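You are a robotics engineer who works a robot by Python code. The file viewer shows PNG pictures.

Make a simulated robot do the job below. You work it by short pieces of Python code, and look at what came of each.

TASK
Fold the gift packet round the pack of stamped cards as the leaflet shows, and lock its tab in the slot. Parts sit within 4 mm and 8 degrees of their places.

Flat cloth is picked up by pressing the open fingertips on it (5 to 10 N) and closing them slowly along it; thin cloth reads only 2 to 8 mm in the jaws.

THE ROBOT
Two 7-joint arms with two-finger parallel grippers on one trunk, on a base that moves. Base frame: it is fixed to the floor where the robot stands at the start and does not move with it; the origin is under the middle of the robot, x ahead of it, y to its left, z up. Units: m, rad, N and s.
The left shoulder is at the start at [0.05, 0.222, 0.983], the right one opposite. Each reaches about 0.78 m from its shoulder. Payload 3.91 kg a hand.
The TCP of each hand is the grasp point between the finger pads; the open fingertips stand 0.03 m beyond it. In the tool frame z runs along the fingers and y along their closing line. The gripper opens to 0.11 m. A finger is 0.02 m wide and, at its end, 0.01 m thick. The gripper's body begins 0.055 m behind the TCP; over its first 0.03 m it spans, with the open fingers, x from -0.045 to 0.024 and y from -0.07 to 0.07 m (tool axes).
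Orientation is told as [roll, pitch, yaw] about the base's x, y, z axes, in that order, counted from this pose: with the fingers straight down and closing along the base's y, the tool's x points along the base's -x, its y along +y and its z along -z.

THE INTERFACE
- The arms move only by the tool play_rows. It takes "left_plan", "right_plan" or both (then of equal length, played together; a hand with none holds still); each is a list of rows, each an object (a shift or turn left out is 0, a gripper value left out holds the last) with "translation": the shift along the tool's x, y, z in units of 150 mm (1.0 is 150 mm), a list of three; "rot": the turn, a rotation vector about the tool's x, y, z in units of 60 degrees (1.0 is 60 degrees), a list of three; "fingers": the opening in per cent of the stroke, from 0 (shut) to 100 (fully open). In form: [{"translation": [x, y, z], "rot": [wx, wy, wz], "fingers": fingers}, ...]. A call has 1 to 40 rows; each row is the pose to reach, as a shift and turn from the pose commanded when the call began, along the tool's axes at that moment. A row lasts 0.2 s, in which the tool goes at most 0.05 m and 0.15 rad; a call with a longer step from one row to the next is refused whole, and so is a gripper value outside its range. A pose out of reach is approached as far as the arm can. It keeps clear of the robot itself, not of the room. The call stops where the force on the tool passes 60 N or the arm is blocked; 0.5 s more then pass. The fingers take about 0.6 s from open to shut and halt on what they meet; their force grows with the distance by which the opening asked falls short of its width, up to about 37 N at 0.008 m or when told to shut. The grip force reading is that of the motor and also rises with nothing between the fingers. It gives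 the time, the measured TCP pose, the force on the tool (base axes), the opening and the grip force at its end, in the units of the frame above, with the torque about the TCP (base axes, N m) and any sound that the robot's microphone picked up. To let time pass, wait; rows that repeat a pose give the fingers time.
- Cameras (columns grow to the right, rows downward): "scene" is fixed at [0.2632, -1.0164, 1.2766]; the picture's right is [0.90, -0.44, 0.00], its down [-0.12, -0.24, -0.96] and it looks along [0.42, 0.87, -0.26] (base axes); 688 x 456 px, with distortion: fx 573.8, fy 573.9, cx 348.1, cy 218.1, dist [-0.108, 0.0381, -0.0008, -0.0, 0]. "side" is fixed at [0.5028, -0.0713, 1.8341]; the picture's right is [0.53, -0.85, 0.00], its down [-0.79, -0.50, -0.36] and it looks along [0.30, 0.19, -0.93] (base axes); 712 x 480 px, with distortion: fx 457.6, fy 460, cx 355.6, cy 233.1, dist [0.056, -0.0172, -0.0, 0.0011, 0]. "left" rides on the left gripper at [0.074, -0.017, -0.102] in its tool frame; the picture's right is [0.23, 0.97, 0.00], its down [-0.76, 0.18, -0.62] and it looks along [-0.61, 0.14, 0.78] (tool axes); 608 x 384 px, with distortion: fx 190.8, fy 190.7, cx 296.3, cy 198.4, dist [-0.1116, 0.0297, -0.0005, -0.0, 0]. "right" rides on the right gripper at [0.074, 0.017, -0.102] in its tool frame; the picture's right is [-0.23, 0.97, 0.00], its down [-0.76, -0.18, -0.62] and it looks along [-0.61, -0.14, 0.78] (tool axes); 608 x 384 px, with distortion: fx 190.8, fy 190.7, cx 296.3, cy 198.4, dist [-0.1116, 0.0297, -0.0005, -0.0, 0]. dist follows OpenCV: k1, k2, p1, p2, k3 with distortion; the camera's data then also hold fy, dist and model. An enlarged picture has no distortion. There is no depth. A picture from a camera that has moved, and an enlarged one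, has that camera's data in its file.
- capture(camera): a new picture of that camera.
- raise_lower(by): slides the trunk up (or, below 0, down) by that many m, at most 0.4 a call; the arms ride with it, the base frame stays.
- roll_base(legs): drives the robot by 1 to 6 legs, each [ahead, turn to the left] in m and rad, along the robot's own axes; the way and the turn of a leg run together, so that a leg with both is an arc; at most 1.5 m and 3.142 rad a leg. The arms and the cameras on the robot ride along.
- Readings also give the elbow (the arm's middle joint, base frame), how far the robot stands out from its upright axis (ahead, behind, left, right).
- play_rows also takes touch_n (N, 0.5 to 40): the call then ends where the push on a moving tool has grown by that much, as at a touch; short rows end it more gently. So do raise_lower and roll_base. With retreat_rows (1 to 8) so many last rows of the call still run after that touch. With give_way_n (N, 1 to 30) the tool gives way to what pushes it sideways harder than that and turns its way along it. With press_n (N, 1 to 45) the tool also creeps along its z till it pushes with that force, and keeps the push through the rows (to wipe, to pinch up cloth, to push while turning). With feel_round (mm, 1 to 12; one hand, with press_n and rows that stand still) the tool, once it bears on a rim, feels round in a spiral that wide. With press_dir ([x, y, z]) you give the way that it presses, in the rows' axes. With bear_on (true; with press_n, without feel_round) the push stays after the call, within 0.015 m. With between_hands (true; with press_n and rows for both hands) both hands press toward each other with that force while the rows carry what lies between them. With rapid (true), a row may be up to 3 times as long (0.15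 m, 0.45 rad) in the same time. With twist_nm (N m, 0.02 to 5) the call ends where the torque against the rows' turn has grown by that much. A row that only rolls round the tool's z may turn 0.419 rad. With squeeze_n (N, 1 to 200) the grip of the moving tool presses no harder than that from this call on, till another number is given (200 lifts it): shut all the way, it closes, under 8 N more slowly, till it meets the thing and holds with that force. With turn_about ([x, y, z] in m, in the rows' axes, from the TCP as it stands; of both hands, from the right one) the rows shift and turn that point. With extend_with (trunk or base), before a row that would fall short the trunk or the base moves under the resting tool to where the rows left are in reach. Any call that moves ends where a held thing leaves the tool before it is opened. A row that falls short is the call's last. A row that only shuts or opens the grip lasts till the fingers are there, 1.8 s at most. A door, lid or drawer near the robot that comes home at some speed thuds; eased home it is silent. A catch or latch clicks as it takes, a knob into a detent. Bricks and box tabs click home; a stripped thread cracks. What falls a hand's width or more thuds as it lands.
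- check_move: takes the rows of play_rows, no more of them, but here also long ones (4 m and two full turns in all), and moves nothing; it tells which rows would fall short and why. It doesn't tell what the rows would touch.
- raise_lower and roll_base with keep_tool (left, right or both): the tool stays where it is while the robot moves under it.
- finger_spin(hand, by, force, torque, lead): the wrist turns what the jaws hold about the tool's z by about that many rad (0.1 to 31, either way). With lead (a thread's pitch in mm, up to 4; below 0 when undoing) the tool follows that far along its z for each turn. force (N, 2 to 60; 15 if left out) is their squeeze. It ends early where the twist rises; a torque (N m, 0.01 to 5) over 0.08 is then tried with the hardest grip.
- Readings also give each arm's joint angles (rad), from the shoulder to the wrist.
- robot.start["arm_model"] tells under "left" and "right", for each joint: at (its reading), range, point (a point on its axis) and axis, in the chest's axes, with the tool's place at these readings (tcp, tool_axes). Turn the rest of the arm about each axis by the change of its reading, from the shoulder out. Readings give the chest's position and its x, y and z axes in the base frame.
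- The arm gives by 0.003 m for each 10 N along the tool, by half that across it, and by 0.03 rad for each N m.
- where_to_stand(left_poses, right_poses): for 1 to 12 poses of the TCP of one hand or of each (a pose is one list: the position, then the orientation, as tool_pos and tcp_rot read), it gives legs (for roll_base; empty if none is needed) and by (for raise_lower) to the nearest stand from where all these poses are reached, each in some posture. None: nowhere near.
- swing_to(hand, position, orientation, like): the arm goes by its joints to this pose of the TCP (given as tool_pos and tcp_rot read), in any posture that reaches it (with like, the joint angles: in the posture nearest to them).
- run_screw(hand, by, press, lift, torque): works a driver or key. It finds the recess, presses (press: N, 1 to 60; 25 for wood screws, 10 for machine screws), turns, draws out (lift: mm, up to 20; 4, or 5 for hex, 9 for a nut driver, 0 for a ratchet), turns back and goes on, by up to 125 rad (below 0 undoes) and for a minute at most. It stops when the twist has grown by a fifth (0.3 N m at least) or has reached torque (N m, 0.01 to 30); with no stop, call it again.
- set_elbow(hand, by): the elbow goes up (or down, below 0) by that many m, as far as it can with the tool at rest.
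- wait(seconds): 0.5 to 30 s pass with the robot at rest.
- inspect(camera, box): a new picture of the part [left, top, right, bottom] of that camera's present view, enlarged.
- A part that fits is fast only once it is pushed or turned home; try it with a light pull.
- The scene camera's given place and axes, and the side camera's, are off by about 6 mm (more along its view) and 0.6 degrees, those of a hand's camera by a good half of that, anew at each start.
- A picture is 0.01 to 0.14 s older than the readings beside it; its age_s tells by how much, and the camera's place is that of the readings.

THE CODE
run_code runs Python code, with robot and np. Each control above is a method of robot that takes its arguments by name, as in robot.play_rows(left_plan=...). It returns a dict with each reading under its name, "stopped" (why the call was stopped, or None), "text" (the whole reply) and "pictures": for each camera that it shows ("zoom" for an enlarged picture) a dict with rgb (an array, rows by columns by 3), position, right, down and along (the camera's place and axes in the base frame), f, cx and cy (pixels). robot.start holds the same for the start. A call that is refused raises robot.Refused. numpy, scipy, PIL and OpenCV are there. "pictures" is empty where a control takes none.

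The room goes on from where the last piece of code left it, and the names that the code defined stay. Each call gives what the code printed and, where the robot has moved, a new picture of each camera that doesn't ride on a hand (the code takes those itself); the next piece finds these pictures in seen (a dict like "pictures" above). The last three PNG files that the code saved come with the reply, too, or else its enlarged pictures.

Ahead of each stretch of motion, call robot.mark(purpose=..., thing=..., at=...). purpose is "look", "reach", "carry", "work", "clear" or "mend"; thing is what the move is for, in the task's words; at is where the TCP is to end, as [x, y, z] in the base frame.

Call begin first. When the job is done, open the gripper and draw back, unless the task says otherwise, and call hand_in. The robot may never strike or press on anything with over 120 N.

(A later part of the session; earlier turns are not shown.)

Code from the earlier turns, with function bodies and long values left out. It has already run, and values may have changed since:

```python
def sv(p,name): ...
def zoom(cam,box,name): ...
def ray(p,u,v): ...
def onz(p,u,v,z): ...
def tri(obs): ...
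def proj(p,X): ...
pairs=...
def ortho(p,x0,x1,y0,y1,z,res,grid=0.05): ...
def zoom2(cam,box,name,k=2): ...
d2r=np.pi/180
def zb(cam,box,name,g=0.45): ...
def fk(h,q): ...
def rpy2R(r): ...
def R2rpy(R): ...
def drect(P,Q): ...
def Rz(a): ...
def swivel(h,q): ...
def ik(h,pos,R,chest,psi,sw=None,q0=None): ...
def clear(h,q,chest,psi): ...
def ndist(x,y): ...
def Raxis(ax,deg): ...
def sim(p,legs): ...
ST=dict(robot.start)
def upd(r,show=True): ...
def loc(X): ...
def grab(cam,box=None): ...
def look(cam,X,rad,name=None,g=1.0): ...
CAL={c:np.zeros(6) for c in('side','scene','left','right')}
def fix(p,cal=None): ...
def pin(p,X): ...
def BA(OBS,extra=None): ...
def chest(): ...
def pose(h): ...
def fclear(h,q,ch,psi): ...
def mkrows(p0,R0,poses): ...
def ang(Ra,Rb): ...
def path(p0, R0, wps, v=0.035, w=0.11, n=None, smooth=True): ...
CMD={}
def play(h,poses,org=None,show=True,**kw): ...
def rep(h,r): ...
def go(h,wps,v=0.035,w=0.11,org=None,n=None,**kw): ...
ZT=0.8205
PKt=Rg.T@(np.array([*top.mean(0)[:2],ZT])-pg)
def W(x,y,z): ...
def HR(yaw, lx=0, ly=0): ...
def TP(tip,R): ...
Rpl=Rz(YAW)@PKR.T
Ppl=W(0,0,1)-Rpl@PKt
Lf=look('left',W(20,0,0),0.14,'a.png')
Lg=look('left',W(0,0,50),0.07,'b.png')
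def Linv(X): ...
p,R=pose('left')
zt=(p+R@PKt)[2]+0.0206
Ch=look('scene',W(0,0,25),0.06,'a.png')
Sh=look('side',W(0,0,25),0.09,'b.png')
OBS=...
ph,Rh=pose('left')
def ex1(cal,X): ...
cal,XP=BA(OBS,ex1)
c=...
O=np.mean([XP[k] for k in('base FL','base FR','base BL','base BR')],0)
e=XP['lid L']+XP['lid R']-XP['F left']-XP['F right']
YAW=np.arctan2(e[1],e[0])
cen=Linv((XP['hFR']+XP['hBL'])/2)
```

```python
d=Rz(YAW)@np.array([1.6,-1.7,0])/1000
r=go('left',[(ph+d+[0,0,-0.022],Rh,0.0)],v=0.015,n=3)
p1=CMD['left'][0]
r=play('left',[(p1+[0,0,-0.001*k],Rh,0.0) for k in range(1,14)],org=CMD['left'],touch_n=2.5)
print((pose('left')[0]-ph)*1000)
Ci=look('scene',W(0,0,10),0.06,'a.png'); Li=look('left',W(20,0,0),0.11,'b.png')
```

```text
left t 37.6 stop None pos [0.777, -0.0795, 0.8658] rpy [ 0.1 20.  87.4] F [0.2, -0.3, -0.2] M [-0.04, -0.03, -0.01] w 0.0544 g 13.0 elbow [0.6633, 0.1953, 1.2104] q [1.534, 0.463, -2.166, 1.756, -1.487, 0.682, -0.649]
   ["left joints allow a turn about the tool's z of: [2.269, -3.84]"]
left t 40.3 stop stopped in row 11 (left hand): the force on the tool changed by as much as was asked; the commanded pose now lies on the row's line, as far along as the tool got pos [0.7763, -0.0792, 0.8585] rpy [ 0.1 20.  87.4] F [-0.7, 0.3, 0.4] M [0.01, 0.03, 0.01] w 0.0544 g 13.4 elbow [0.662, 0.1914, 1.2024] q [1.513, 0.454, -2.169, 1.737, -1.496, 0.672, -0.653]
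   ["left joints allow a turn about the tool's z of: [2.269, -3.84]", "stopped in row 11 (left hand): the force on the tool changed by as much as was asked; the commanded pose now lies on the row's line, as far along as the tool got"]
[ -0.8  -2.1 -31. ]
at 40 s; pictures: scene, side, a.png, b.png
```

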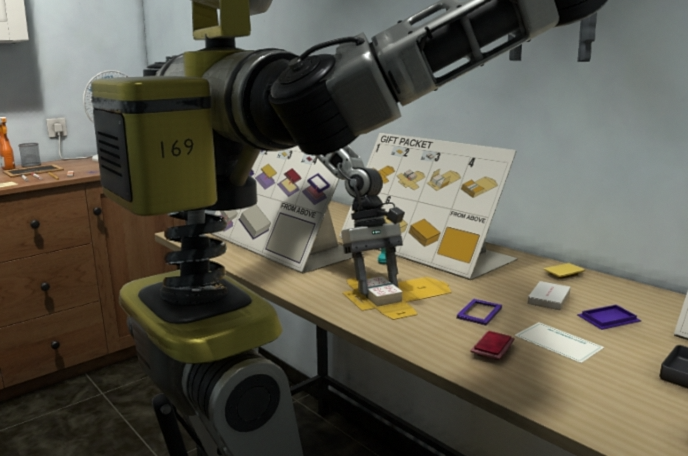

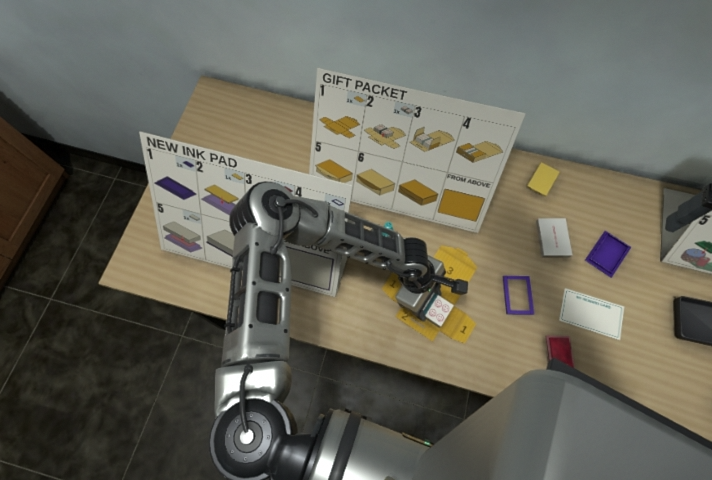

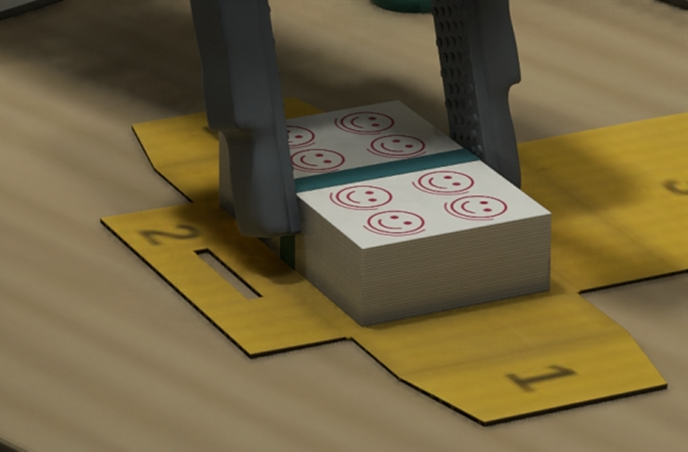

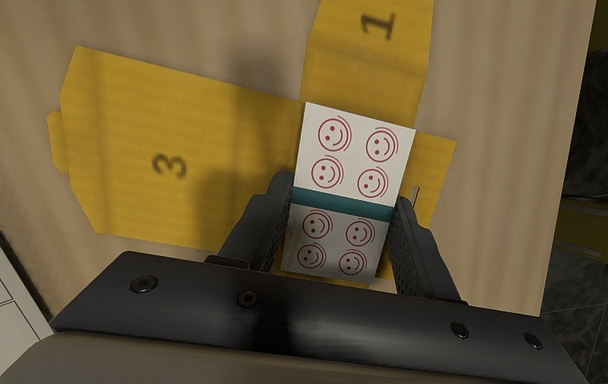

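```python
zb_=O[2]
for n,uv in [('pk FR',(362,325.5)),('pk BR',(550,290)),('base FR',(352,337.5)),('base BR',(580,291)),('F right',(251,354)),('F left',(100,218)),('R near',(484,422)),('R far',(667,384))]: print(n,Linv(onz(fix(Ci),*uv,zb_)))
for n,uv in [('FR',(416,129.5)),('BR',(305.5,102)),('BL',(281,271.5)),('FL',(373.5,284))]: print(n,Linv(onz(fix(Li),*uv,zb_+0.0214)))
for n,uv in [('F right',(456,141)),('lid R',(77,45)),('lid L',(97,231)),('base BR',(299,100))]: print(n,Linv(onz(fix(Li),*uv,zb_)))
```

```text
pk FR [-27.3787 -43.3203  -1.3591]
pk BR [ 27.0583 -44.0715  -1.3591]
base FR [-32.9567 -48.7834  -1.3591]
base BR [ 33.8433 -47.9057  -1.3591]
F right [-60.5093 -46.9599  -1.3591]
F left [-60.8106  49.1007  -1.3591]
R near [ -25.5487 -105.9816   -1.3591]
R far [  25.776  -106.0393   -1.3591]
FR [-27.8651 -45.5943  20.0409]
BR [ 27.0879 -45.3851  20.0409]
BL [26.8271 43.2579 20.0409]
FL [-28.4528  41.9521  20.0409]
F right [-60.1995 -48.1623  -1.3591]
lid R [139.0717 -48.2594  -1.3591]
lid L [138.8157  46.5972  -1.3591]
base BR [ 32.6548 -48.7888  -1.3591]
at 40 s; pictures: none, as the robot has not moved
```

```python
ZT=0.8185
Rv=HR(90)
robot.mark(purpose='clear',thing='pack of stamped cards',at=list(pose('left')[0]))
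p,R=pose('left'); r=play('left',[(p,R,0.080)],show=False)
tgt=TP(W(0,63,0),Rv)
robot.mark(purpose='reach',thing='left side flap of the gift packet',at=[float(v) for v in tgt])
r=go('left',[(TP(W(0,30,13),HR(90,0,10)),HR(90,0,10),0.080),(TP(W(0,63,7),Rv),Rv,0.080)],v=0.02,w=0.09)
def tipL(h):
    p,R=pose(h); Rl=Rz(YAW).T@R
    return 'tip',Linv(p+R[:,2]*0.03).round(1),'lean x,y',(-Rl[:2,2]/d2r).round(2),'y axis',Rl[:,1].round(3)
print(tipL('left'))
p,R=pose('left')
r=play('left',[(TP(W(0,63,7-k),Rv),Rv,0.080) for k in range(1,13)],touch_n=3)
print(tipL('left'))
Cj=look('scene',W(0,60,10),0.05,'a.png',0.7); Lj=look('left',W(0,60,0),0.06,'b.png',0.7)
```

```text
left t 42.3 stop None pos [0.7806, -0.0263, 0.857] rpy [ 0.1  0.2 87.8] F [0.0, 0.3, -1.3] M [0.0, 0.0, 0.03] w 0.0795 g 0.0 elbow [0.6722, 0.1804, 1.218] q [1.559, 0.401, -2.218, 1.733, -1.703, 0.929, -0.443]
   ["left joints allow a turn about the tool's z of: [2.443, -3.491]"]
('tip', array([ 1.2, 62.9,  8.5]), 'lean x,y', array([0.11, 0.23]), 'y axis', array([-1.   ,  0.002,  0.002]))
left t 44.3 stop stopped in row 8 (left hand): the force on the tool changed by as much as was asked; the commanded pose now lies on the row's line, as far along as the tool got pos [0.7783, -0.0259, 0.851] rpy [-0.1 -0.3 87.9] F [-0.1, -0.2, 0.2] M [-0.04, 0.05, -0.01] w 0.0795 g 0.2 elbow [0.6709, 0.1774, 1.2184] q [1.546, 0.393, -2.225, 1.731, -1.726, 0.925, -0.424]
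   ["left joints allow a turn about the tool's z of: [2.443, -3.491]", "stopped in row 8 (left hand): the force on the tool changed by as much as was asked; the commanded pose now lies on the row's line, as far along as the tool got"]
('tip', array([-1. , 63.5,  2.5]), 'lean x,y', array([-0.11, -0.29]), 'y axis', array([-1.   ,  0.001, -0.002]))
at 44 s; pictures: scene, side, a.png, b.png
```

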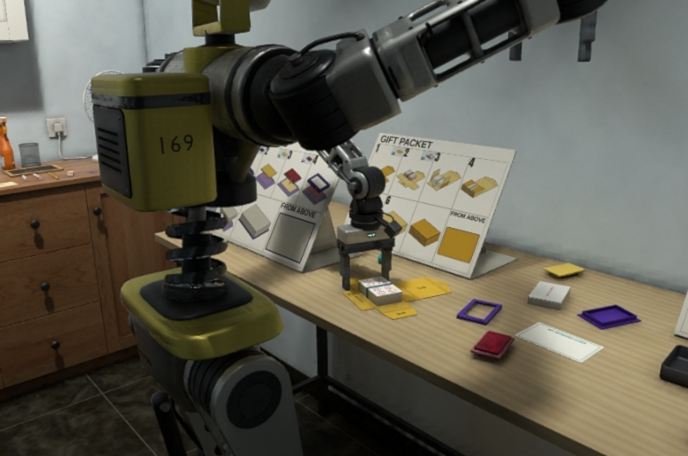

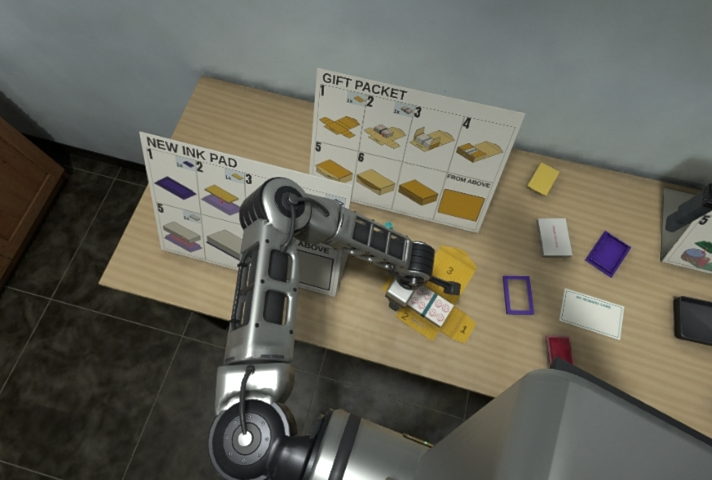

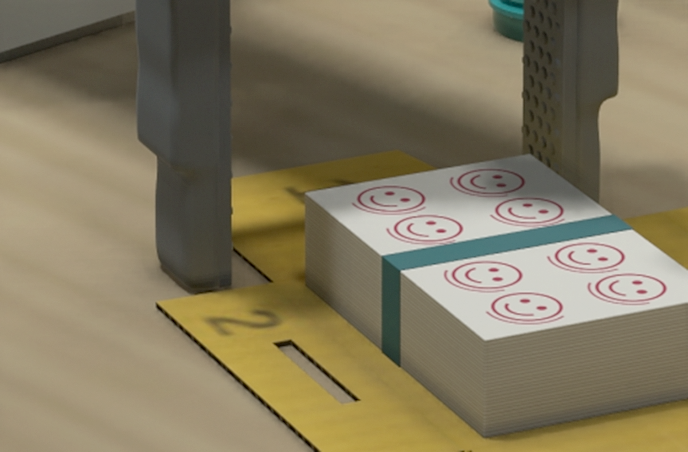

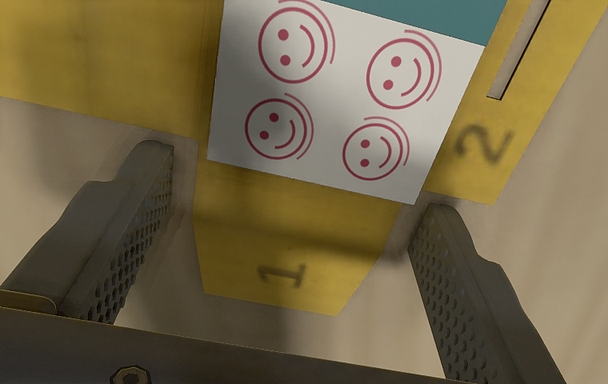

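```python
robot.mark(purpose='work',thing='left side flap of the gift packet',at=[float(v) for v in TP(W(0,59,12),HR(90,0,-45))])
p,R=pose('left')
r=play('left',[(p,R,None)]*3+[(p,R,0.0)]+[(p,R,None)]*3,press_n=4,squeeze_n=7)
print(tipL('left'))
Cj=look('scene',W(0,60,10),0.05,'a.png',0.7); Lj=look('left',W(0,60,0),0.06,'b.png',0.7)
```

```text
left t 46.9 stop None pos [0.7788, -0.0263, 0.8509] rpy [ 0.  -0.1 87.9] F [-0.3, 0.9, 3.4] M [0.0, 0.1, -0.06] w 0.0649 g 7.4 elbow [0.6758, 0.1745, 1.217] q [1.545, 0.393, -2.224, 1.73, -1.723, 0.923, -0.428]
   ["left joints allow a turn about the tool's z of: [2.443, -3.491]"]
('tip', array([-0.5, 63. ,  2.4]), 'lean x,y', array([-0.  , -0.06]), 'y axis', array([-1.   ,  0.001,  0.   ]))
at 47 s; pictures: scene, side, a.png, b.png
```

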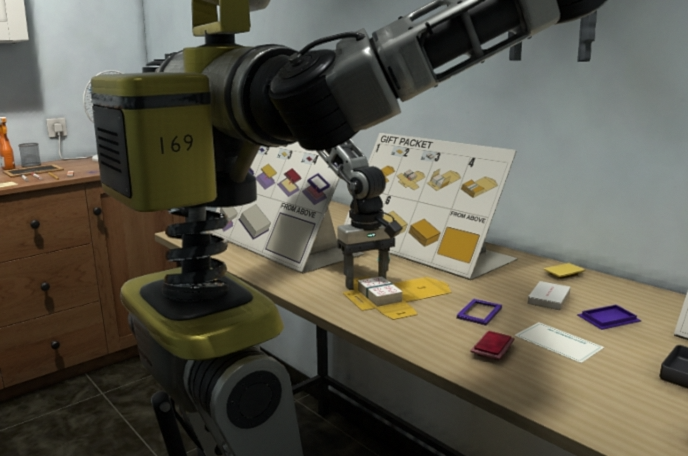

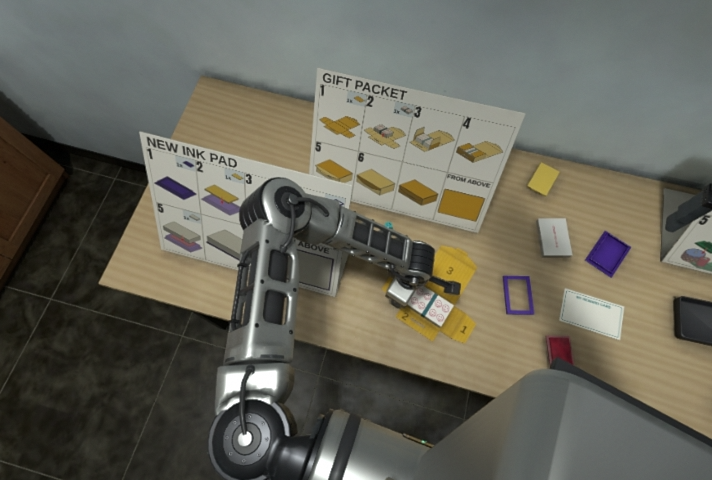

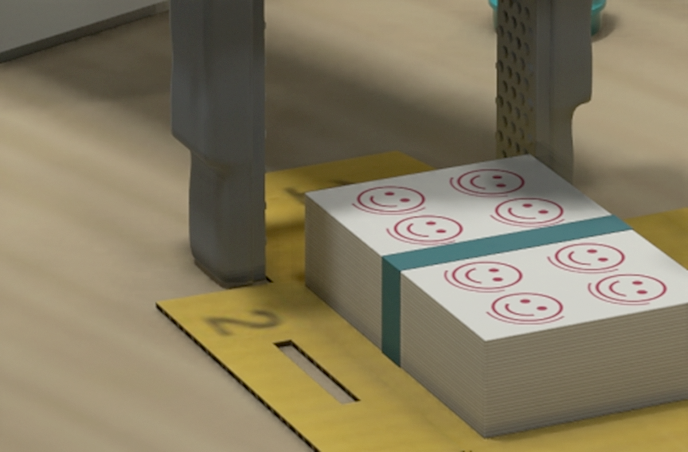

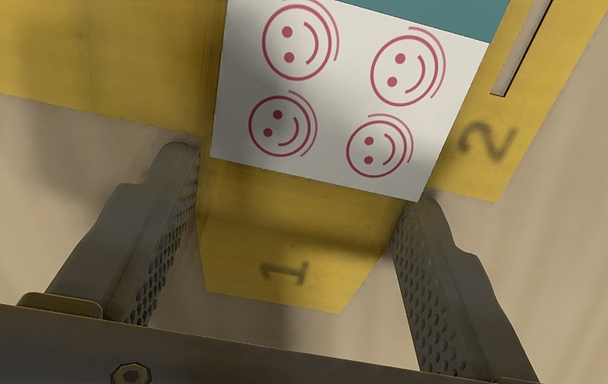

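```python
ZT=0.8209
def arc(p,R,c,ax,deg,n,dz=0.0,f=None):
    ax=Rz(YAW)@np.array(ax,float); out=[]
    for k in range(1,n+1):
        u=k/n; u=0.6*u+0.4*(3*u*u-2*u**3); Q=Raxis(ax,deg*u)
        out.append((c+Q@(p-c)+[0,0,dz*min(1,k/2)],Q@R,f))
    return out
p,R=pose('left')
r=play('left',arc(p,R,W(0,48.3,0.7),[1,0,0],50,11,dz=0.0012))
print(tipL('left'))
Cj=look('scene',W(0,30,25),0.07,'a.png',0.7); Lj=look('left',W(0,60,15),0.06,'b.png',0.7)
```

```text
left t 49.6 stop None pos [0.7763, -0.053, 0.8505] rpy [  0.  -50.1  87.9] F [0.3, -0.9, 0.2] M [-0.01, 0.02, 0.0] w 0.0649 g 7.6 elbow [0.7094, 0.011, 1.1588] q [1.339, -0.183, -2.285, 1.292, -1.822, 1.73, -0.185]
   ["left joints allow a turn about the tool's z of: [2.793, -3.316]"]
('tip', array([-2. , 59.2, 10.4]), 'lean x,y', array([ -0.03, -43.98]), 'y axis', array([-1.   ,  0.001,  0.   ]))
at 50 s; pictures: scene, side, a.png, b.png
```

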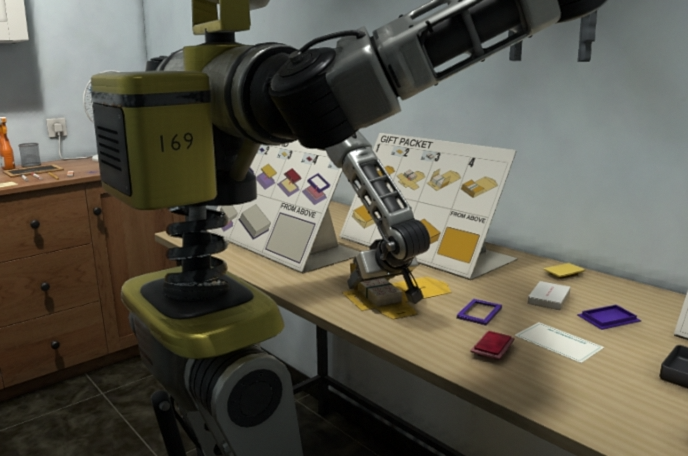

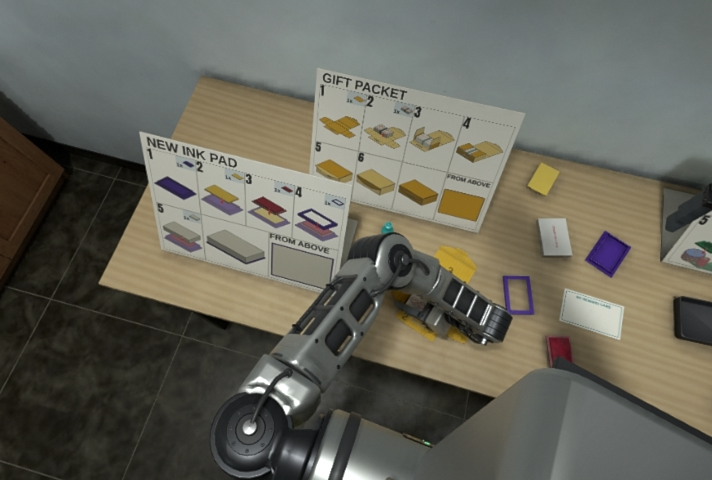

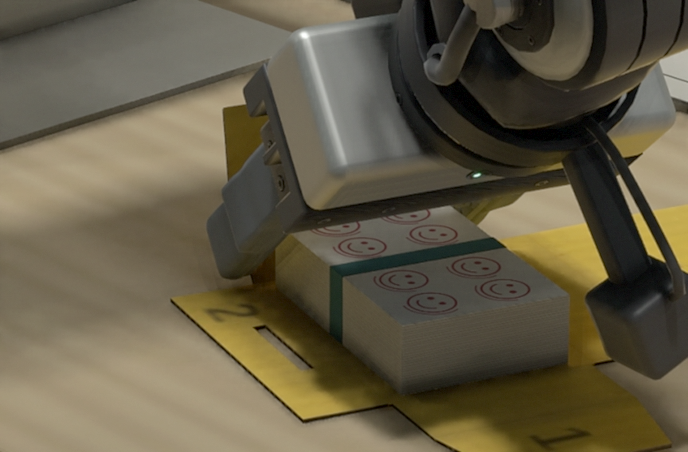

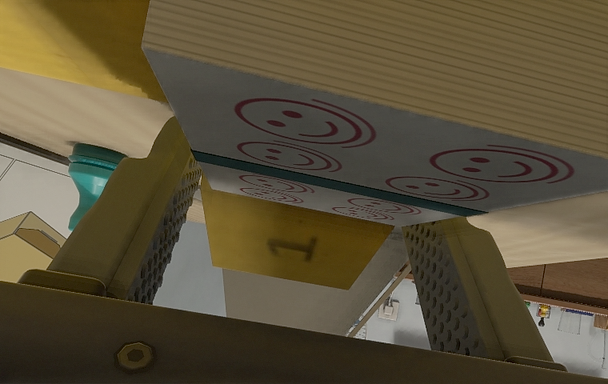

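```python
print('held',[Linv(tri([(fix(Cj),224,107),(fix(Lj),351,289)])[0])])
p,R=pose('left'); robot.mark(purpose='clear',thing='left side flap of the gift packet',at=list(p))
r=play('left',[(p,R,0.082)],show=False)
robot.mark(purpose='reach',thing='right side flap of the gift packet',at=[float(v) for v in TP(W(0,-63,0),Rv)])
r=go('left',[(TP(W(0,10,22),HR(90,0,-28)),HR(90,0,-28),0.082),(TP(W(0,-45,16),HR(90,0,-5)),HR(90,0,-5),0.082),(TP(W(0,-63,6),Rv),Rv,0.082)],v=0.025,w=0.11)
print(tipL('left'))
Ck=look('scene',W(0,20,25),0.08,'a.png',0.7); Lk=look('left',W(0,-20,5),0.08,'b.png',0.7); Sk=look('side',W(0,30,10),0.09,'c.png',0.7)
```

```text
held [array([-26.6784,  85.6469,  43.3094])]
left t 52.7 stop None pos [0.7761, -0.1527, 0.8571] rpy [ 0.1 -0.3 87.9] F [-0.3, 0.2, 0.1] M [0.03, -0.01, 0.03] w 0.0816 g 0.1 elbow [0.6953, 0.0977, 1.1628] q [1.34, 0.126, -1.951, 1.588, -1.827, 1.182, -0.264]
   ["left joints allow a turn about the tool's z of: [2.793, -3.84]"]
('tip', array([  1.3, -63.3,   6.2]), 'lean x,y', array([ 0.06, -0.34]), 'y axis', array([-1.   , -0.   ,  0.001]))
at 53 s; pictures: scene, side, a.png, b.png, c.png
```

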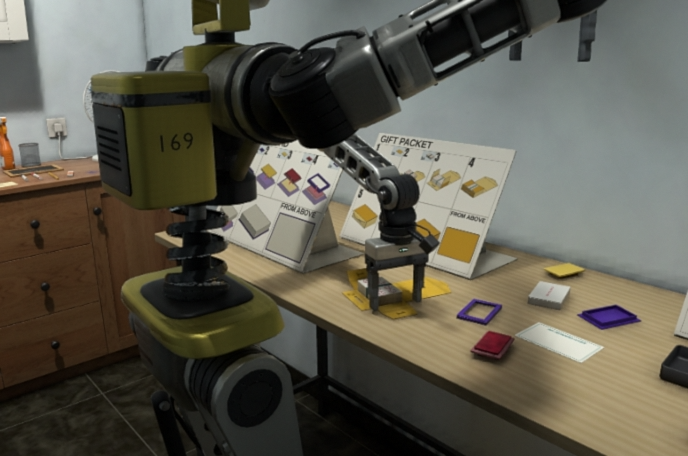

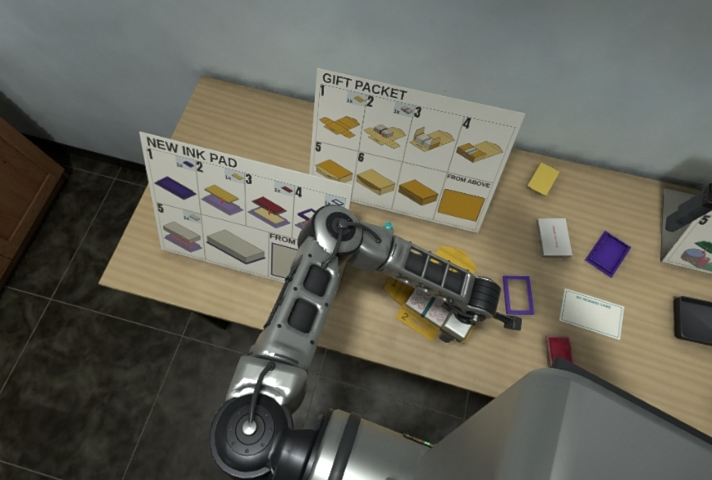

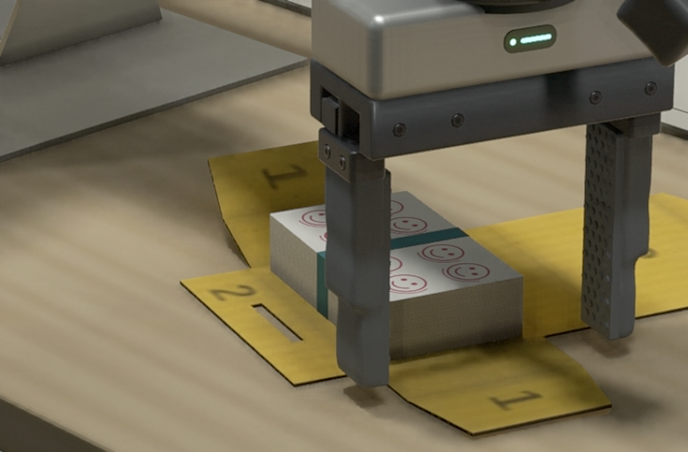

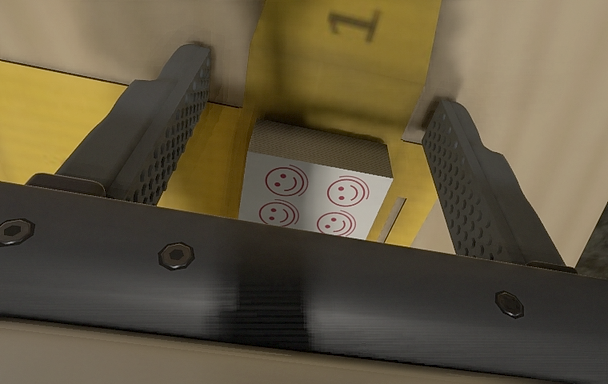

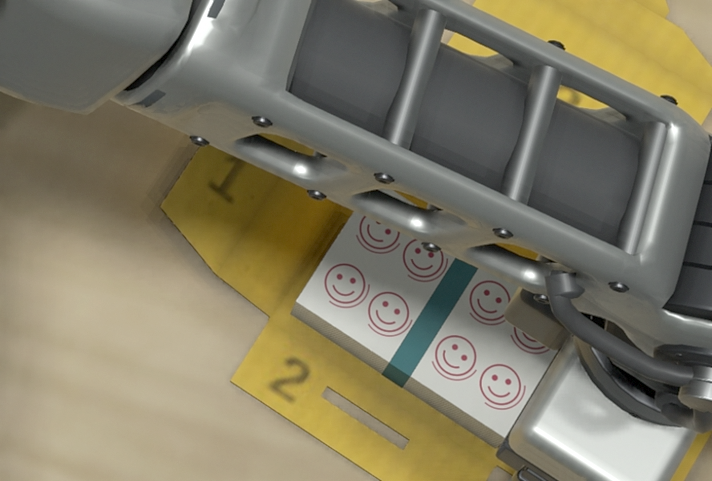

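```python
def ex2(cal,X): return ex1(cal,X)+[(np.mean([X[n][2] for n in pairs])-0.8218)/0.0002]
cal,XP=BA(OBS,ex2); CAL.update(cal)
O0=np.mean([XP[k] for k in('base FL','base FR','base BL','base BR')],0); print(O0,O)
O=O0.copy()
for k in pairs: print(k,Linv(XP[k]))
def LT(*obs):
    X,e=tri([(fix(p),u,v) for p,u,v in obs]); return Linv(X).round(1),np.round(np.array(e)*1000,1)
def LZ(p,u,v,z=0.9): return Linv(onz(fix(p),u,v,ZT+z/1000)).round(1)
print('tip',LT((Ck,207,159),(Sk,162,207)),'knee',LT((Ck,225,224),(Sk,219,277)),'F left',LT((Ck,180,281),(Sk,231,381)))
print(LZ(Ck,180,281),LZ(Ck,296,385),LZ(Ck,473,434),LZ(Ck,612,405),LZ(Lk,241,107),LZ(Lk,401,139))
```

```text
rms 0.5605818140123846
[ 0.7768 -0.0888  0.8218] [ 0.777  -0.0892  0.8191]
L far [ 25.213  106.9083   0.9879]
L near [-25.7716 107.1551   0.953 ]
F left [-60.6695  48.326    0.655 ]
F right [-60.8938 -47.4787   0.8944]
R near [ -25.7517 -106.5078    0.8935]
R far [  25.4781 -106.3593    0.7688]
base FR [-32.9736 -48.6137   0.8578]
base BR [ 33.012  -48.6604   1.0104]
base BL [33.1702 48.5951  0.8971]
base FL [-33.2086  48.679    0.9062]
lid R [138.8363 -47.3385   0.8591]
lid L [139.073   48.4292   0.9334]
tip (array([-26.8, 102.2,  23. ]), array([0.3, 0.3])) knee (array([-33.5,  71.8,   9.2]), array([0.1, 0.1])) F left (array([-61.7,  47.9,   0.9]), array([0., 0.]))
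[-61.6  48.    0.9] [-61.1 -48.4   0.9] [ -25.3 -105.4    0.9] [  25.9 -105.3    0.9] [ 32.8 -51.4   0.9] [-33.  -51.7   0.9]
at 53 s; pictures: none, as the robot has not moved
```

```python
def edge_grip(h,tipxy,R,z0,op,sq=7,pn=4):
    r=play(h,[(TP(W(*tipxy,z),R),R,op) for z in np.arange(z0-1.5,-5,-1.5)],touch_n=3,show=False); print(r['stopped'],tipL(h))
    p,R=pose(h)
    r=play(h,[(p,R,None)]*2+[(p,R,0.0)]+[(p,R,None)]*2,press_n=pn,squeeze_n=sq); print(tipL(h)); return r
r=edge_grip('left',(0.5,-63.5),Rv,6,0.082)
sw=swivel('left',ST['left_joint angles']); print(sw/d2r)
p,R=pose('left')
for deg in (30,40,45,50):
    pp,RR,_=arc(p,R,W(0,-48.3,0.7),[1,0,0],-deg,1)[0]
    for s in (sw-10*d2r,sw,sw+10*d2r):
        q,e1,e2=ik('left',pp,RR,*chest(),s,ST['left_joint angles']); print(deg,round(s/d2r),q.round(2),clear('left',q,*chest()))
```

```text
stopped in row 7 (left hand): the force on the tool changed by as much as was asked; the commanded pose now lies on the row's line, as far along as the tool got ('tip', array([  0.2, -62.7,  -0.8]), 'lean x,y', array([0.11, 0.11]), 'y axis', array([-1.   , -0.   ,  0.002]))
left t 56.8 stop None pos [0.7747, -0.1515, 0.8499] rpy [-0.1  0.  87.9] F [0.1, 0.7, 6.0] M [0.02, 0.14, 0.0] w 0.0646 g 5.0 elbow [0.6969, 0.0985, 1.1586] q [1.325, 0.129, -1.96, 1.581, -1.84, 1.166, -0.267]
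   ["left joints allow a turn about the tool's z of: [2.793, -3.84]"]
('tip', array([  0.2, -62.8,  -1. ]), 'lean x,y', array([-0.06,  0.  ]), 'y axis', array([-1.   ,  0.001, -0.001]))
82.60755058407067
30 73 [ 1.39  0.4  -2.09  1.66 -1.43  0.56 -0.73] ({'upper': 0.112, 'fore': 0.07, 'wrist': 0.119, 'body': 0.141}, array([0.6669, 0.1738, 1.1758]))
30 83 [ 1.26  0.45 -1.92  1.66 -1.56  0.69 -0.71] ({'upper': 0.109, 'fore': 0.066, 'wrist': 0.119, 'body': 0.141}, array([0.6506, 0.1841, 1.1463]))
30 93 [ 1.12  0.49 -1.74  1.66 -1.67  0.82 -0.72] ({'upper': 0.108, 'fore': 0.063, 'wrist': 0.119, 'body': 0.141}, array([0.6329, 0.1884, 1.1162]))
40 73 [ 1.33  0.48 -2.08  1.62 -1.09  0.48 -1.14] ({'upper': 0.115, 'fore': 0.048, 'wrist': 0.084, 'body': 0.133}, array([0.6513, 0.1912, 1.163 ]))
40 83 [ 1.2   0.53 -1.9   1.62 -1.28  0.6  -1.05] ({'upper': 0.114, 'fore': 0.045, 'wrist': 0.084, 'body': 0.133}, array([0.6333, 0.1998, 1.1351]))
40 93 [ 1.06  0.55 -1.7   1.62 -1.44  0.72 -1.  ] ({'upper': 0.115, 'fore': 0.044, 'wrist': 0.084, 'body': 0.133}, array([0.6145, 0.2025, 1.1065]))
45 73 [ 1.3   0.5  -2.07  1.59 -0.87  0.47 -1.38] ({'upper': 0.116, 'fore': 0.036, 'wrist': 0.068, 'body': 0.125}, array([0.6439, 0.1972, 1.1551]))
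45 83 [ 1.17  0.55 -1.88  1.59 -1.11  0.58 -1.25] ({'upper': 0.116, 'fore': 0.034, 'wrist': 0.068, 'body': 0.125}, array([0.6253, 0.2048, 1.1282]))
45 93 [ 1.03  0.58 -1.68  1.59 -1.29  0.69 -1.17] ({'upper': 0.118, 'fore': 0.033, 'wrist': 0.068, 'body': 0.125}, array([0.6062, 0.2068, 1.1006]))
50 73 [ 1.26  0.52 -2.05  1.55 -0.66  0.5  -1.62] ({'upper': 0.116, 'fore': 0.023, 'wrist': 0.053, 'body': 0.117}, array([0.637 , 0.2014, 1.1463]))
50 83 [ 1.13  0.57 -1.86  1.55 -0.92  0.58 -1.46] ({'upper': 0.117, 'fore': 0.022, 'wrist': 0.053, 'body': 0.117}, array([0.6181, 0.208 , 1.1206]))
50 93 [ 0.99  0.59 -1.66  1.55 -1.13  0.69 -1.35] ({'upper': 0.12, 'fore': 0.021, 'wrist': 0.053, 'body': 0.117}, array([0.5987, 0.2092, 1.0942]))
at 57 s; pictures: scene, side
```

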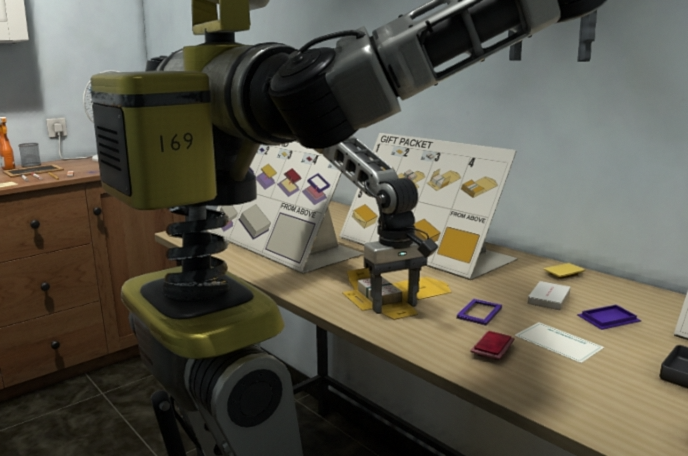

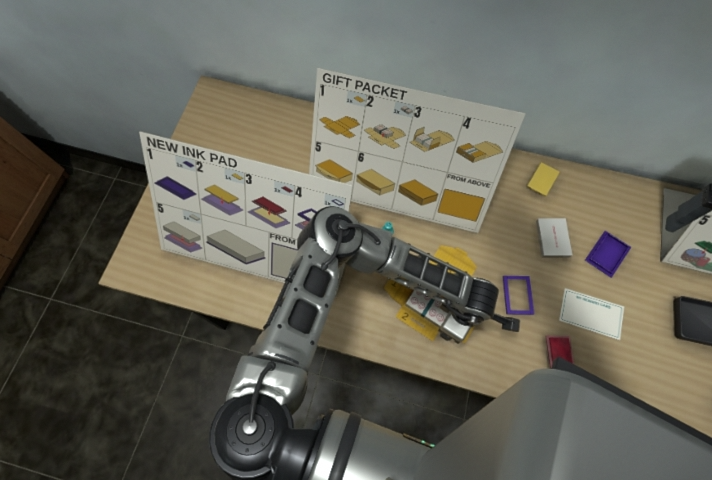

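```python
robot.mark(purpose='work',thing='right side flap of the gift packet',at=[float(v) for v in TP(W(0,-59,12),HR(90,0,47))])
p,R=pose('left')
r=play('left',arc(p,R,W(0,-48.3,0.0),[1,0,0],-47,10,dz=0.002)+[arc(p,R,W(0,-48.3,0.0),[1,0,0],-47,10,dz=0.002)[-1]]*3)
print(tipL('left'),clear('left',ST['left_joint angles'],*chest()))
Cj=look('scene',W(0,0,25),0.08,'a.png',0.7); Lj=look('left',W(0,-50,15),0.07,'b.png',0.7); Sj=look('side',W(0,-30,10),0.09,'c.png',0.7)
```

```text
left t 59.5 stop None pos [0.7751, -0.1256, 0.8515] rpy [ 0.1 47.4 88. ] F [-0.7, -0.1, -0.1] M [0.01, -0.03, 0.0] w 0.0646 g 4.9 elbow [0.595, 0.2099, 1.092] q [0.969, 0.585, -1.614, 1.571, -1.264, 0.721, -1.232]
   ["left joints allow a turn about the tool's z of: [1.745, -5.411]"]
('tip', array([ -0.4, -58.9,  10.3]), 'lean x,y', array([ 0.  , 42.16]), 'y axis', array([-1.   , -0.001,  0.001])) ({'upper': 0.119, 'fore': 0.028, 'wrist': 0.062, 'body': 0.122}, array([0.5975, 0.2071, 1.0898]))
at 60 s; pictures: scene, side, a.png, b.png, c.png
```

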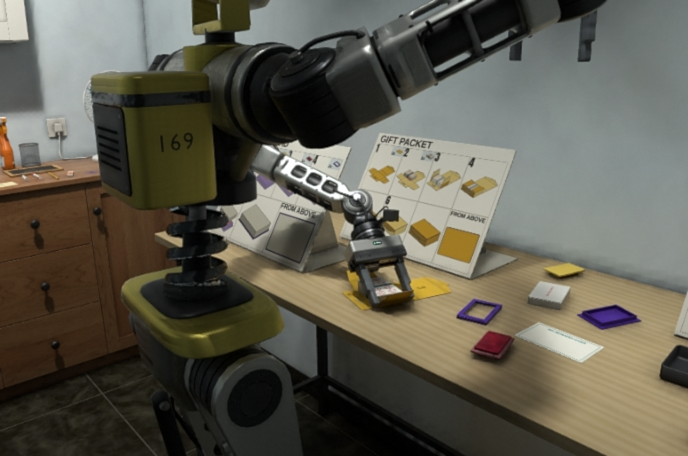

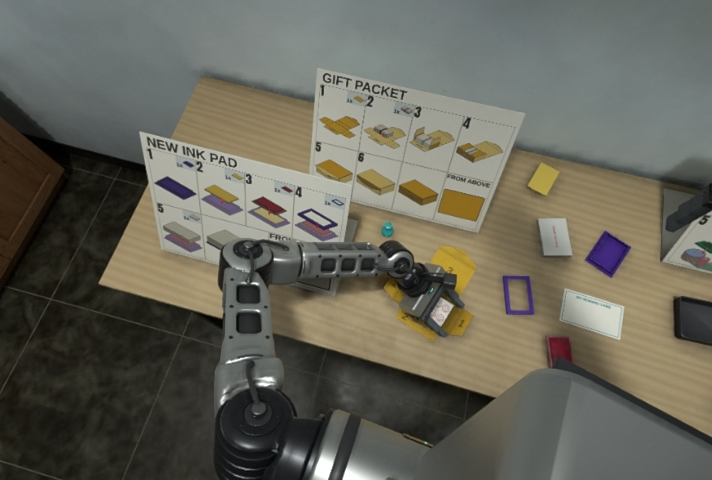

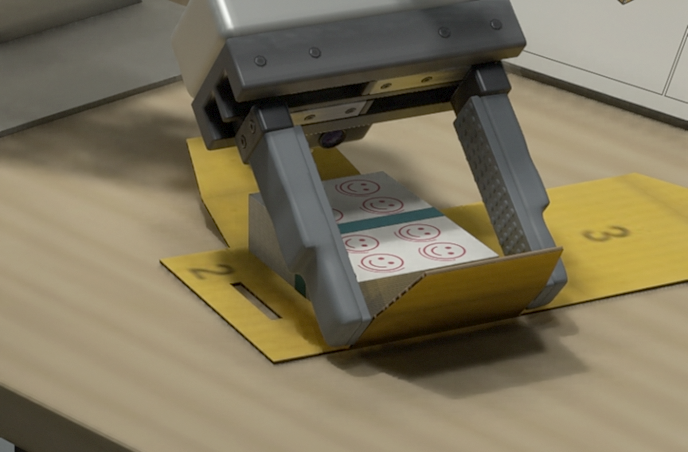

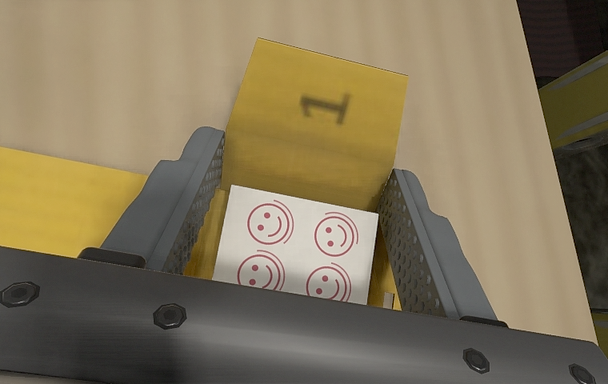

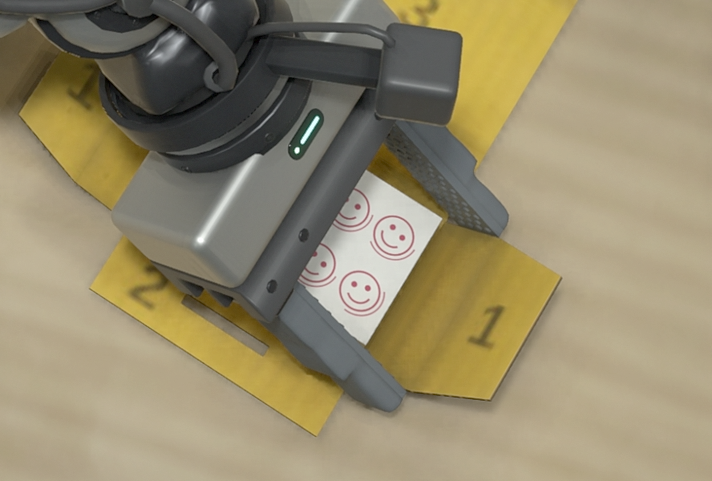

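```python
p,R=pose('left'); robot.mark(purpose='clear',thing='right side flap of the gift packet',at=list(p))
R0v=HR(0)
wps=[(TP(W(0,-45,24),HR(88,0,38)),HR(88,0,38),0.100),(TP(W(-15,-20,38),HR(65,0,20)),HR(65,0,20),0.108),(TP(W(-48,0,34),HR(12,0,2)),HR(12,0,2),0.108),(TP(W(-49.5,0,18),R0v),R0v,0.108),(TP(W(-49.5,0,6),R0v),R0v,0.108)]
ps=path(p,R,wps,v=0.025,w=0.125)
end=arc(ps[-1][0],R0v,W(-33.5,0,0.5),[0,1,0],56,6)
print(len(ps),robot.check_move(left_plan=mkrows(p,R,ps+end))['text'])
q,e1,e2=ik('left',*end[-1][:2],*chest(),70*d2r,[1.35,0.02,-2.07,1.03,-1.03,1.55,-2.48]); print(q,e1,e2,clear('left',q,*chest()))
```

```text
19 every row is in reach
[ 1.1373 -0.2184 -2.1052  0.3809 -0.9789  1.938  -2.7812] 1.166319059891041e-06 2.120312336603153e-05 ({'upper': 0.135, 'fore': 0.075, 'wrist': 0.075, 'body': 0.099}, array([ 0.6881, -0.0076,  1.1075]))
at 60 s; pictures: scene, side
```

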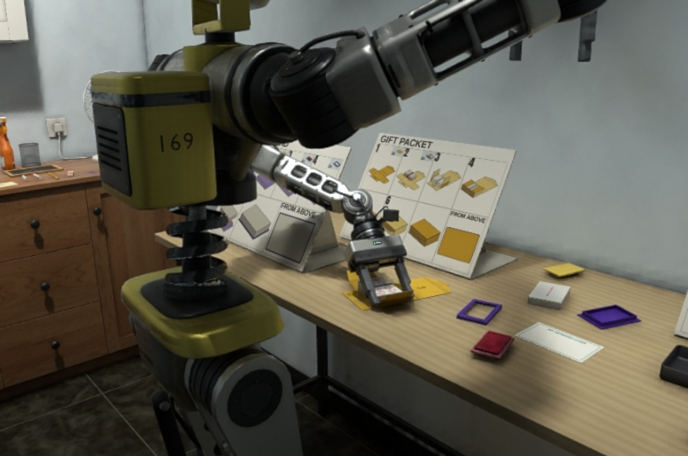

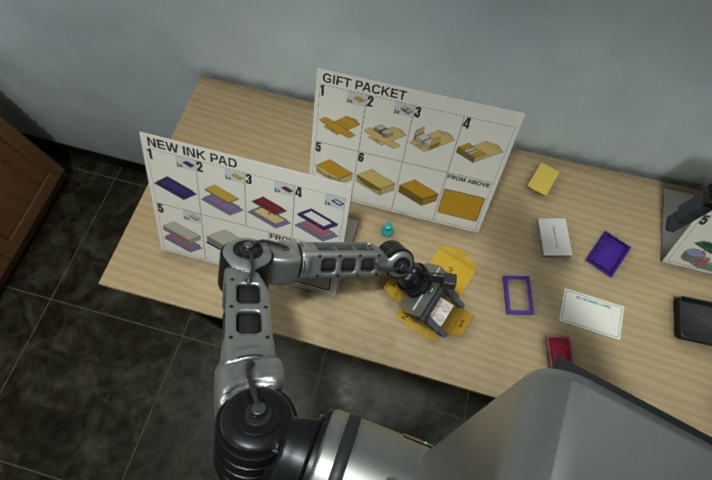

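```python
r=play('left',[(p,R,0.090)],show=False)
robot.mark(purpose='reach',thing='front flap of the gift packet',at=[float(v) for v in TP(W(-49,0,0),R0v)])
r=play('left',ps); print(tipL('left'))
Ck=look('scene',W(0,0,25),0.085,'a.png',0.7); Lk=look('left',W(-30,0,5),0.09,'b.png',0.7); Sk=look('side',W(0,0,10),0.11,'c.png',0.7)
```

```text
left t 64.3 stop None pos [0.7278, -0.087, 0.8568] rpy [ 0.3 -0.1 -2.3] F [-0.6, -1.0, -0.4] M [-0.01, 0.01, -0.03] w 0.1076 g 0.0 elbow [0.6815, 0.157, 1.185] q [1.431, 0.337, -2.093, 1.888, -1.909, 1.093, -1.724]
   ["left joints allow a turn about the tool's z of: [1.396, -5.585]"]
('tip', array([-49. ,   0.2,   5.9]), 'lean x,y', array([-0.12, -0.34]), 'y axis', array([0.004, 1.   , 0.006]))
at 64 s; pictures: scene, side, a.png, b.png, c.png
```

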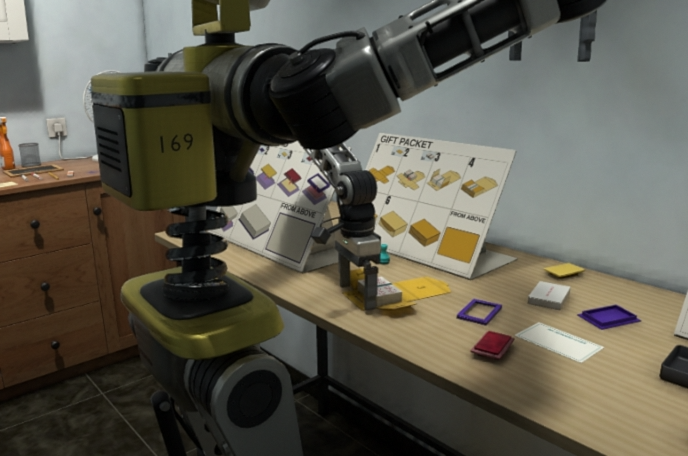

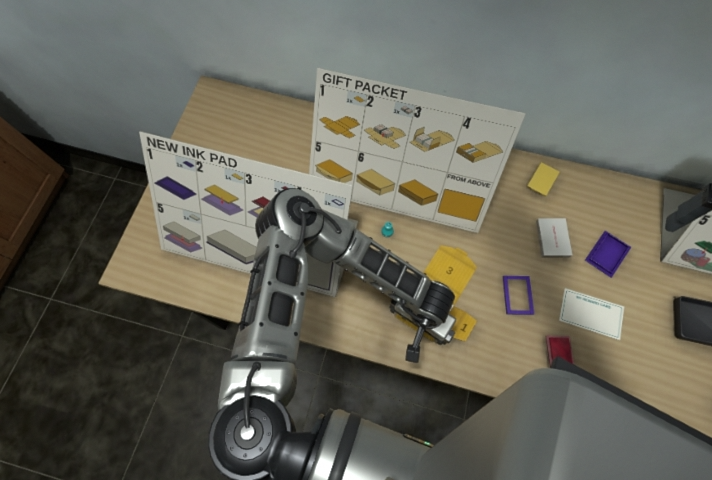

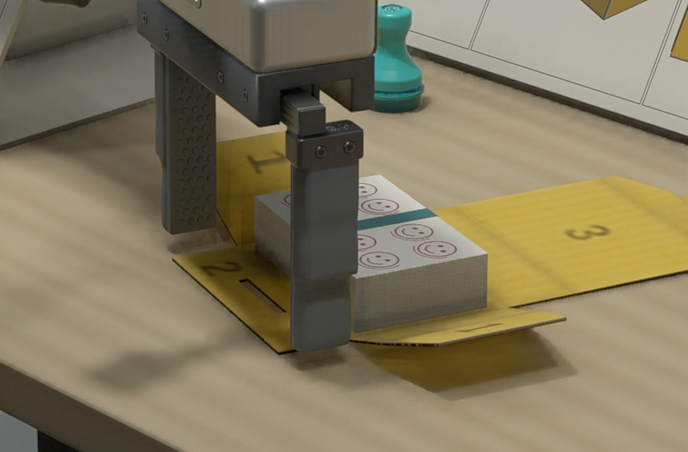

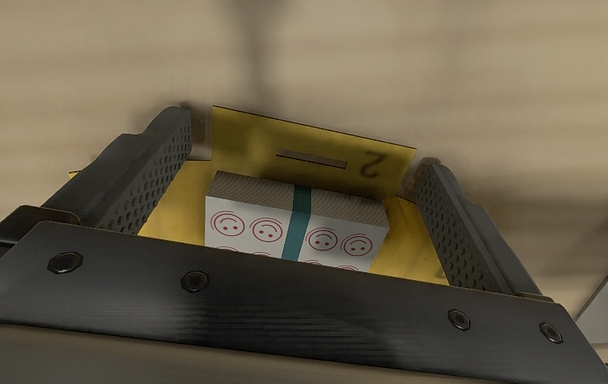

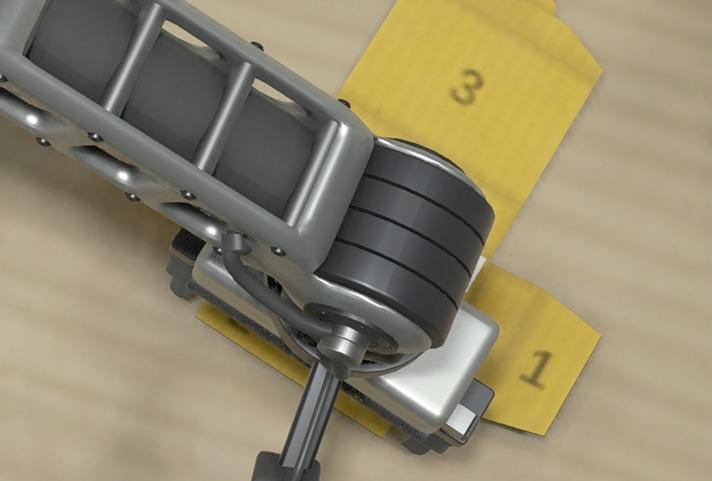

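```python
print('R tip',LT((Ck,438,344),(Sk,545,436)),LT((Ck,566,318),(Sk,602,336)),'F',LZ(Ck,172,259),LZ(Ck,281,352),LZ(Sk,602,70))
def edge_grip(h,tipxy,R,z0,op,sq=7,pn=4):
    r=play(h,[(TP(W(*tipxy,z),R),R,op) for z in np.arange(z0-1.5,-5,-1.5)],touch_n=3,show=False); print(r['stopped'],tipL(h))
    p,_=pose(h)
    r=play(h,[(p,R,None)]*2+[(p,R,0.0)]+[(p,R,None)]*2,press_n=pn,squeeze_n=sq); print(tipL(h)); return r
r=edge_grip('left',(-49,0),R0v,6,0.108)
Lk=look('left',W(-30,0,5),0.09,'b.png',0.7)
```

```text
R tip (array([ -25.5, -103.2,   20.6]), array([0.1, 0.1])) (array([  25.8, -102.8,   20.6]), array([0., 0.])) F [-62.   47.    0.9] [-59.8 -47.7   0.9] [139.7 -46.    0.9]
stopped in row 7 (left hand): the force on the tool changed by as much as was asked; the commanded pose now lies on the row's line, as far along as the tool got ('tip', array([-48.9,   0.6,  -1.4]), 'lean x,y', array([0.06, 0.  ]), 'y axis', array([-0.005,  1.   ,  0.   ]))
left t 68.6 stop None pos [0.728, -0.088, 0.8495] rpy [ 0.1  0.  -2.1] F [0.2, 0.3, 2.5] M [0.01, 0.01, 0.02] w 0.0954 g 7.5 elbow [0.6792, 0.1575, 1.1798] q [1.414, 0.335, -2.096, 1.869, -1.918, 1.079, -1.731]
   ["left joints allow a turn about the tool's z of: [1.396, -5.585]"]
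('tip', array([-48.8,  -1. ,  -1.4]), 'lean x,y', array([-0.  , -0.06]), 'y axis', array([0.001, 1.   , 0.001]))
at 69 s; pictures: scene, side, b.png
```

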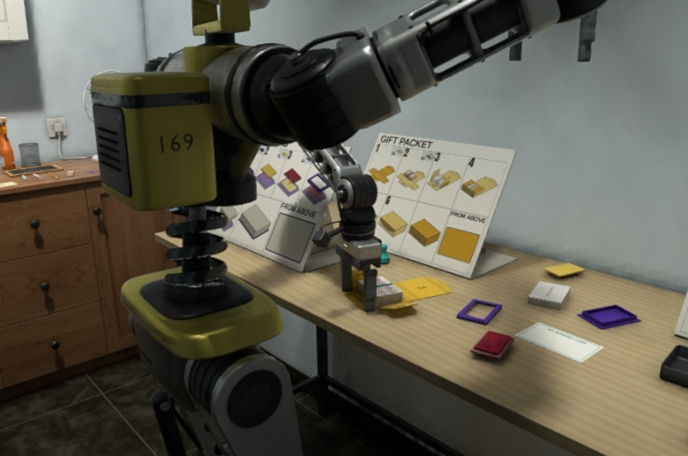

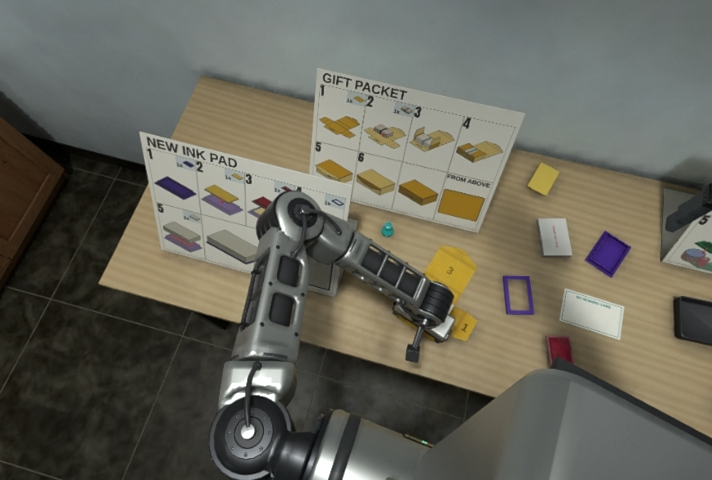

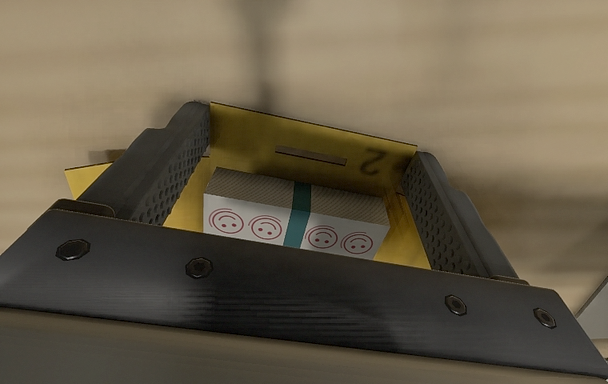

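```python
robot.mark(purpose='work',thing='front flap of the gift packet',at=[float(v) for v in TP(W(-42,0,12),HR(0,55))])
p,R=pose('left')
r=play('left',arc(p,R,W(-33.5,0,-0.8),[0,1,0],55,12,dz=0.0012))
print(tipL('left'),clear('left',ST['left_joint angles'],*chest()))
Ck=look('scene',W(0,0,25),0.085,'a.png',0.7); Lk=look('left',W(-30,0,5),0.09,'b.png',0.7)
```

```text
left t 71.5 stop None pos [0.7595, -0.0873, 0.8499] rpy [-0.6 55.1 -2.5] F [0.6, 0.0, -0.5] M [0.03, -0.03, -0.04] w 0.0954 g 7.9 elbow [0.6903, 0.0137, 1.1054] q [1.127, -0.152, -1.958, 0.504, -1.107, 1.911, -2.709]
   ["left joints allow a turn about the tool's z of: [0.349, -5.76]"]
('tip', array([-42. ,   0.7,  11.8]), 'lean x,y', array([47.  ,  0.26]), 'y axis', array([-0.001,  1.   , -0.006])) ({'upper': 0.12, 'fore': 0.079, 'wrist': 0.079, 'body': 0.102}, array([0.6898, 0.0122, 1.1059]))
at 71 s; pictures: scene, side, a.png, b.png
```

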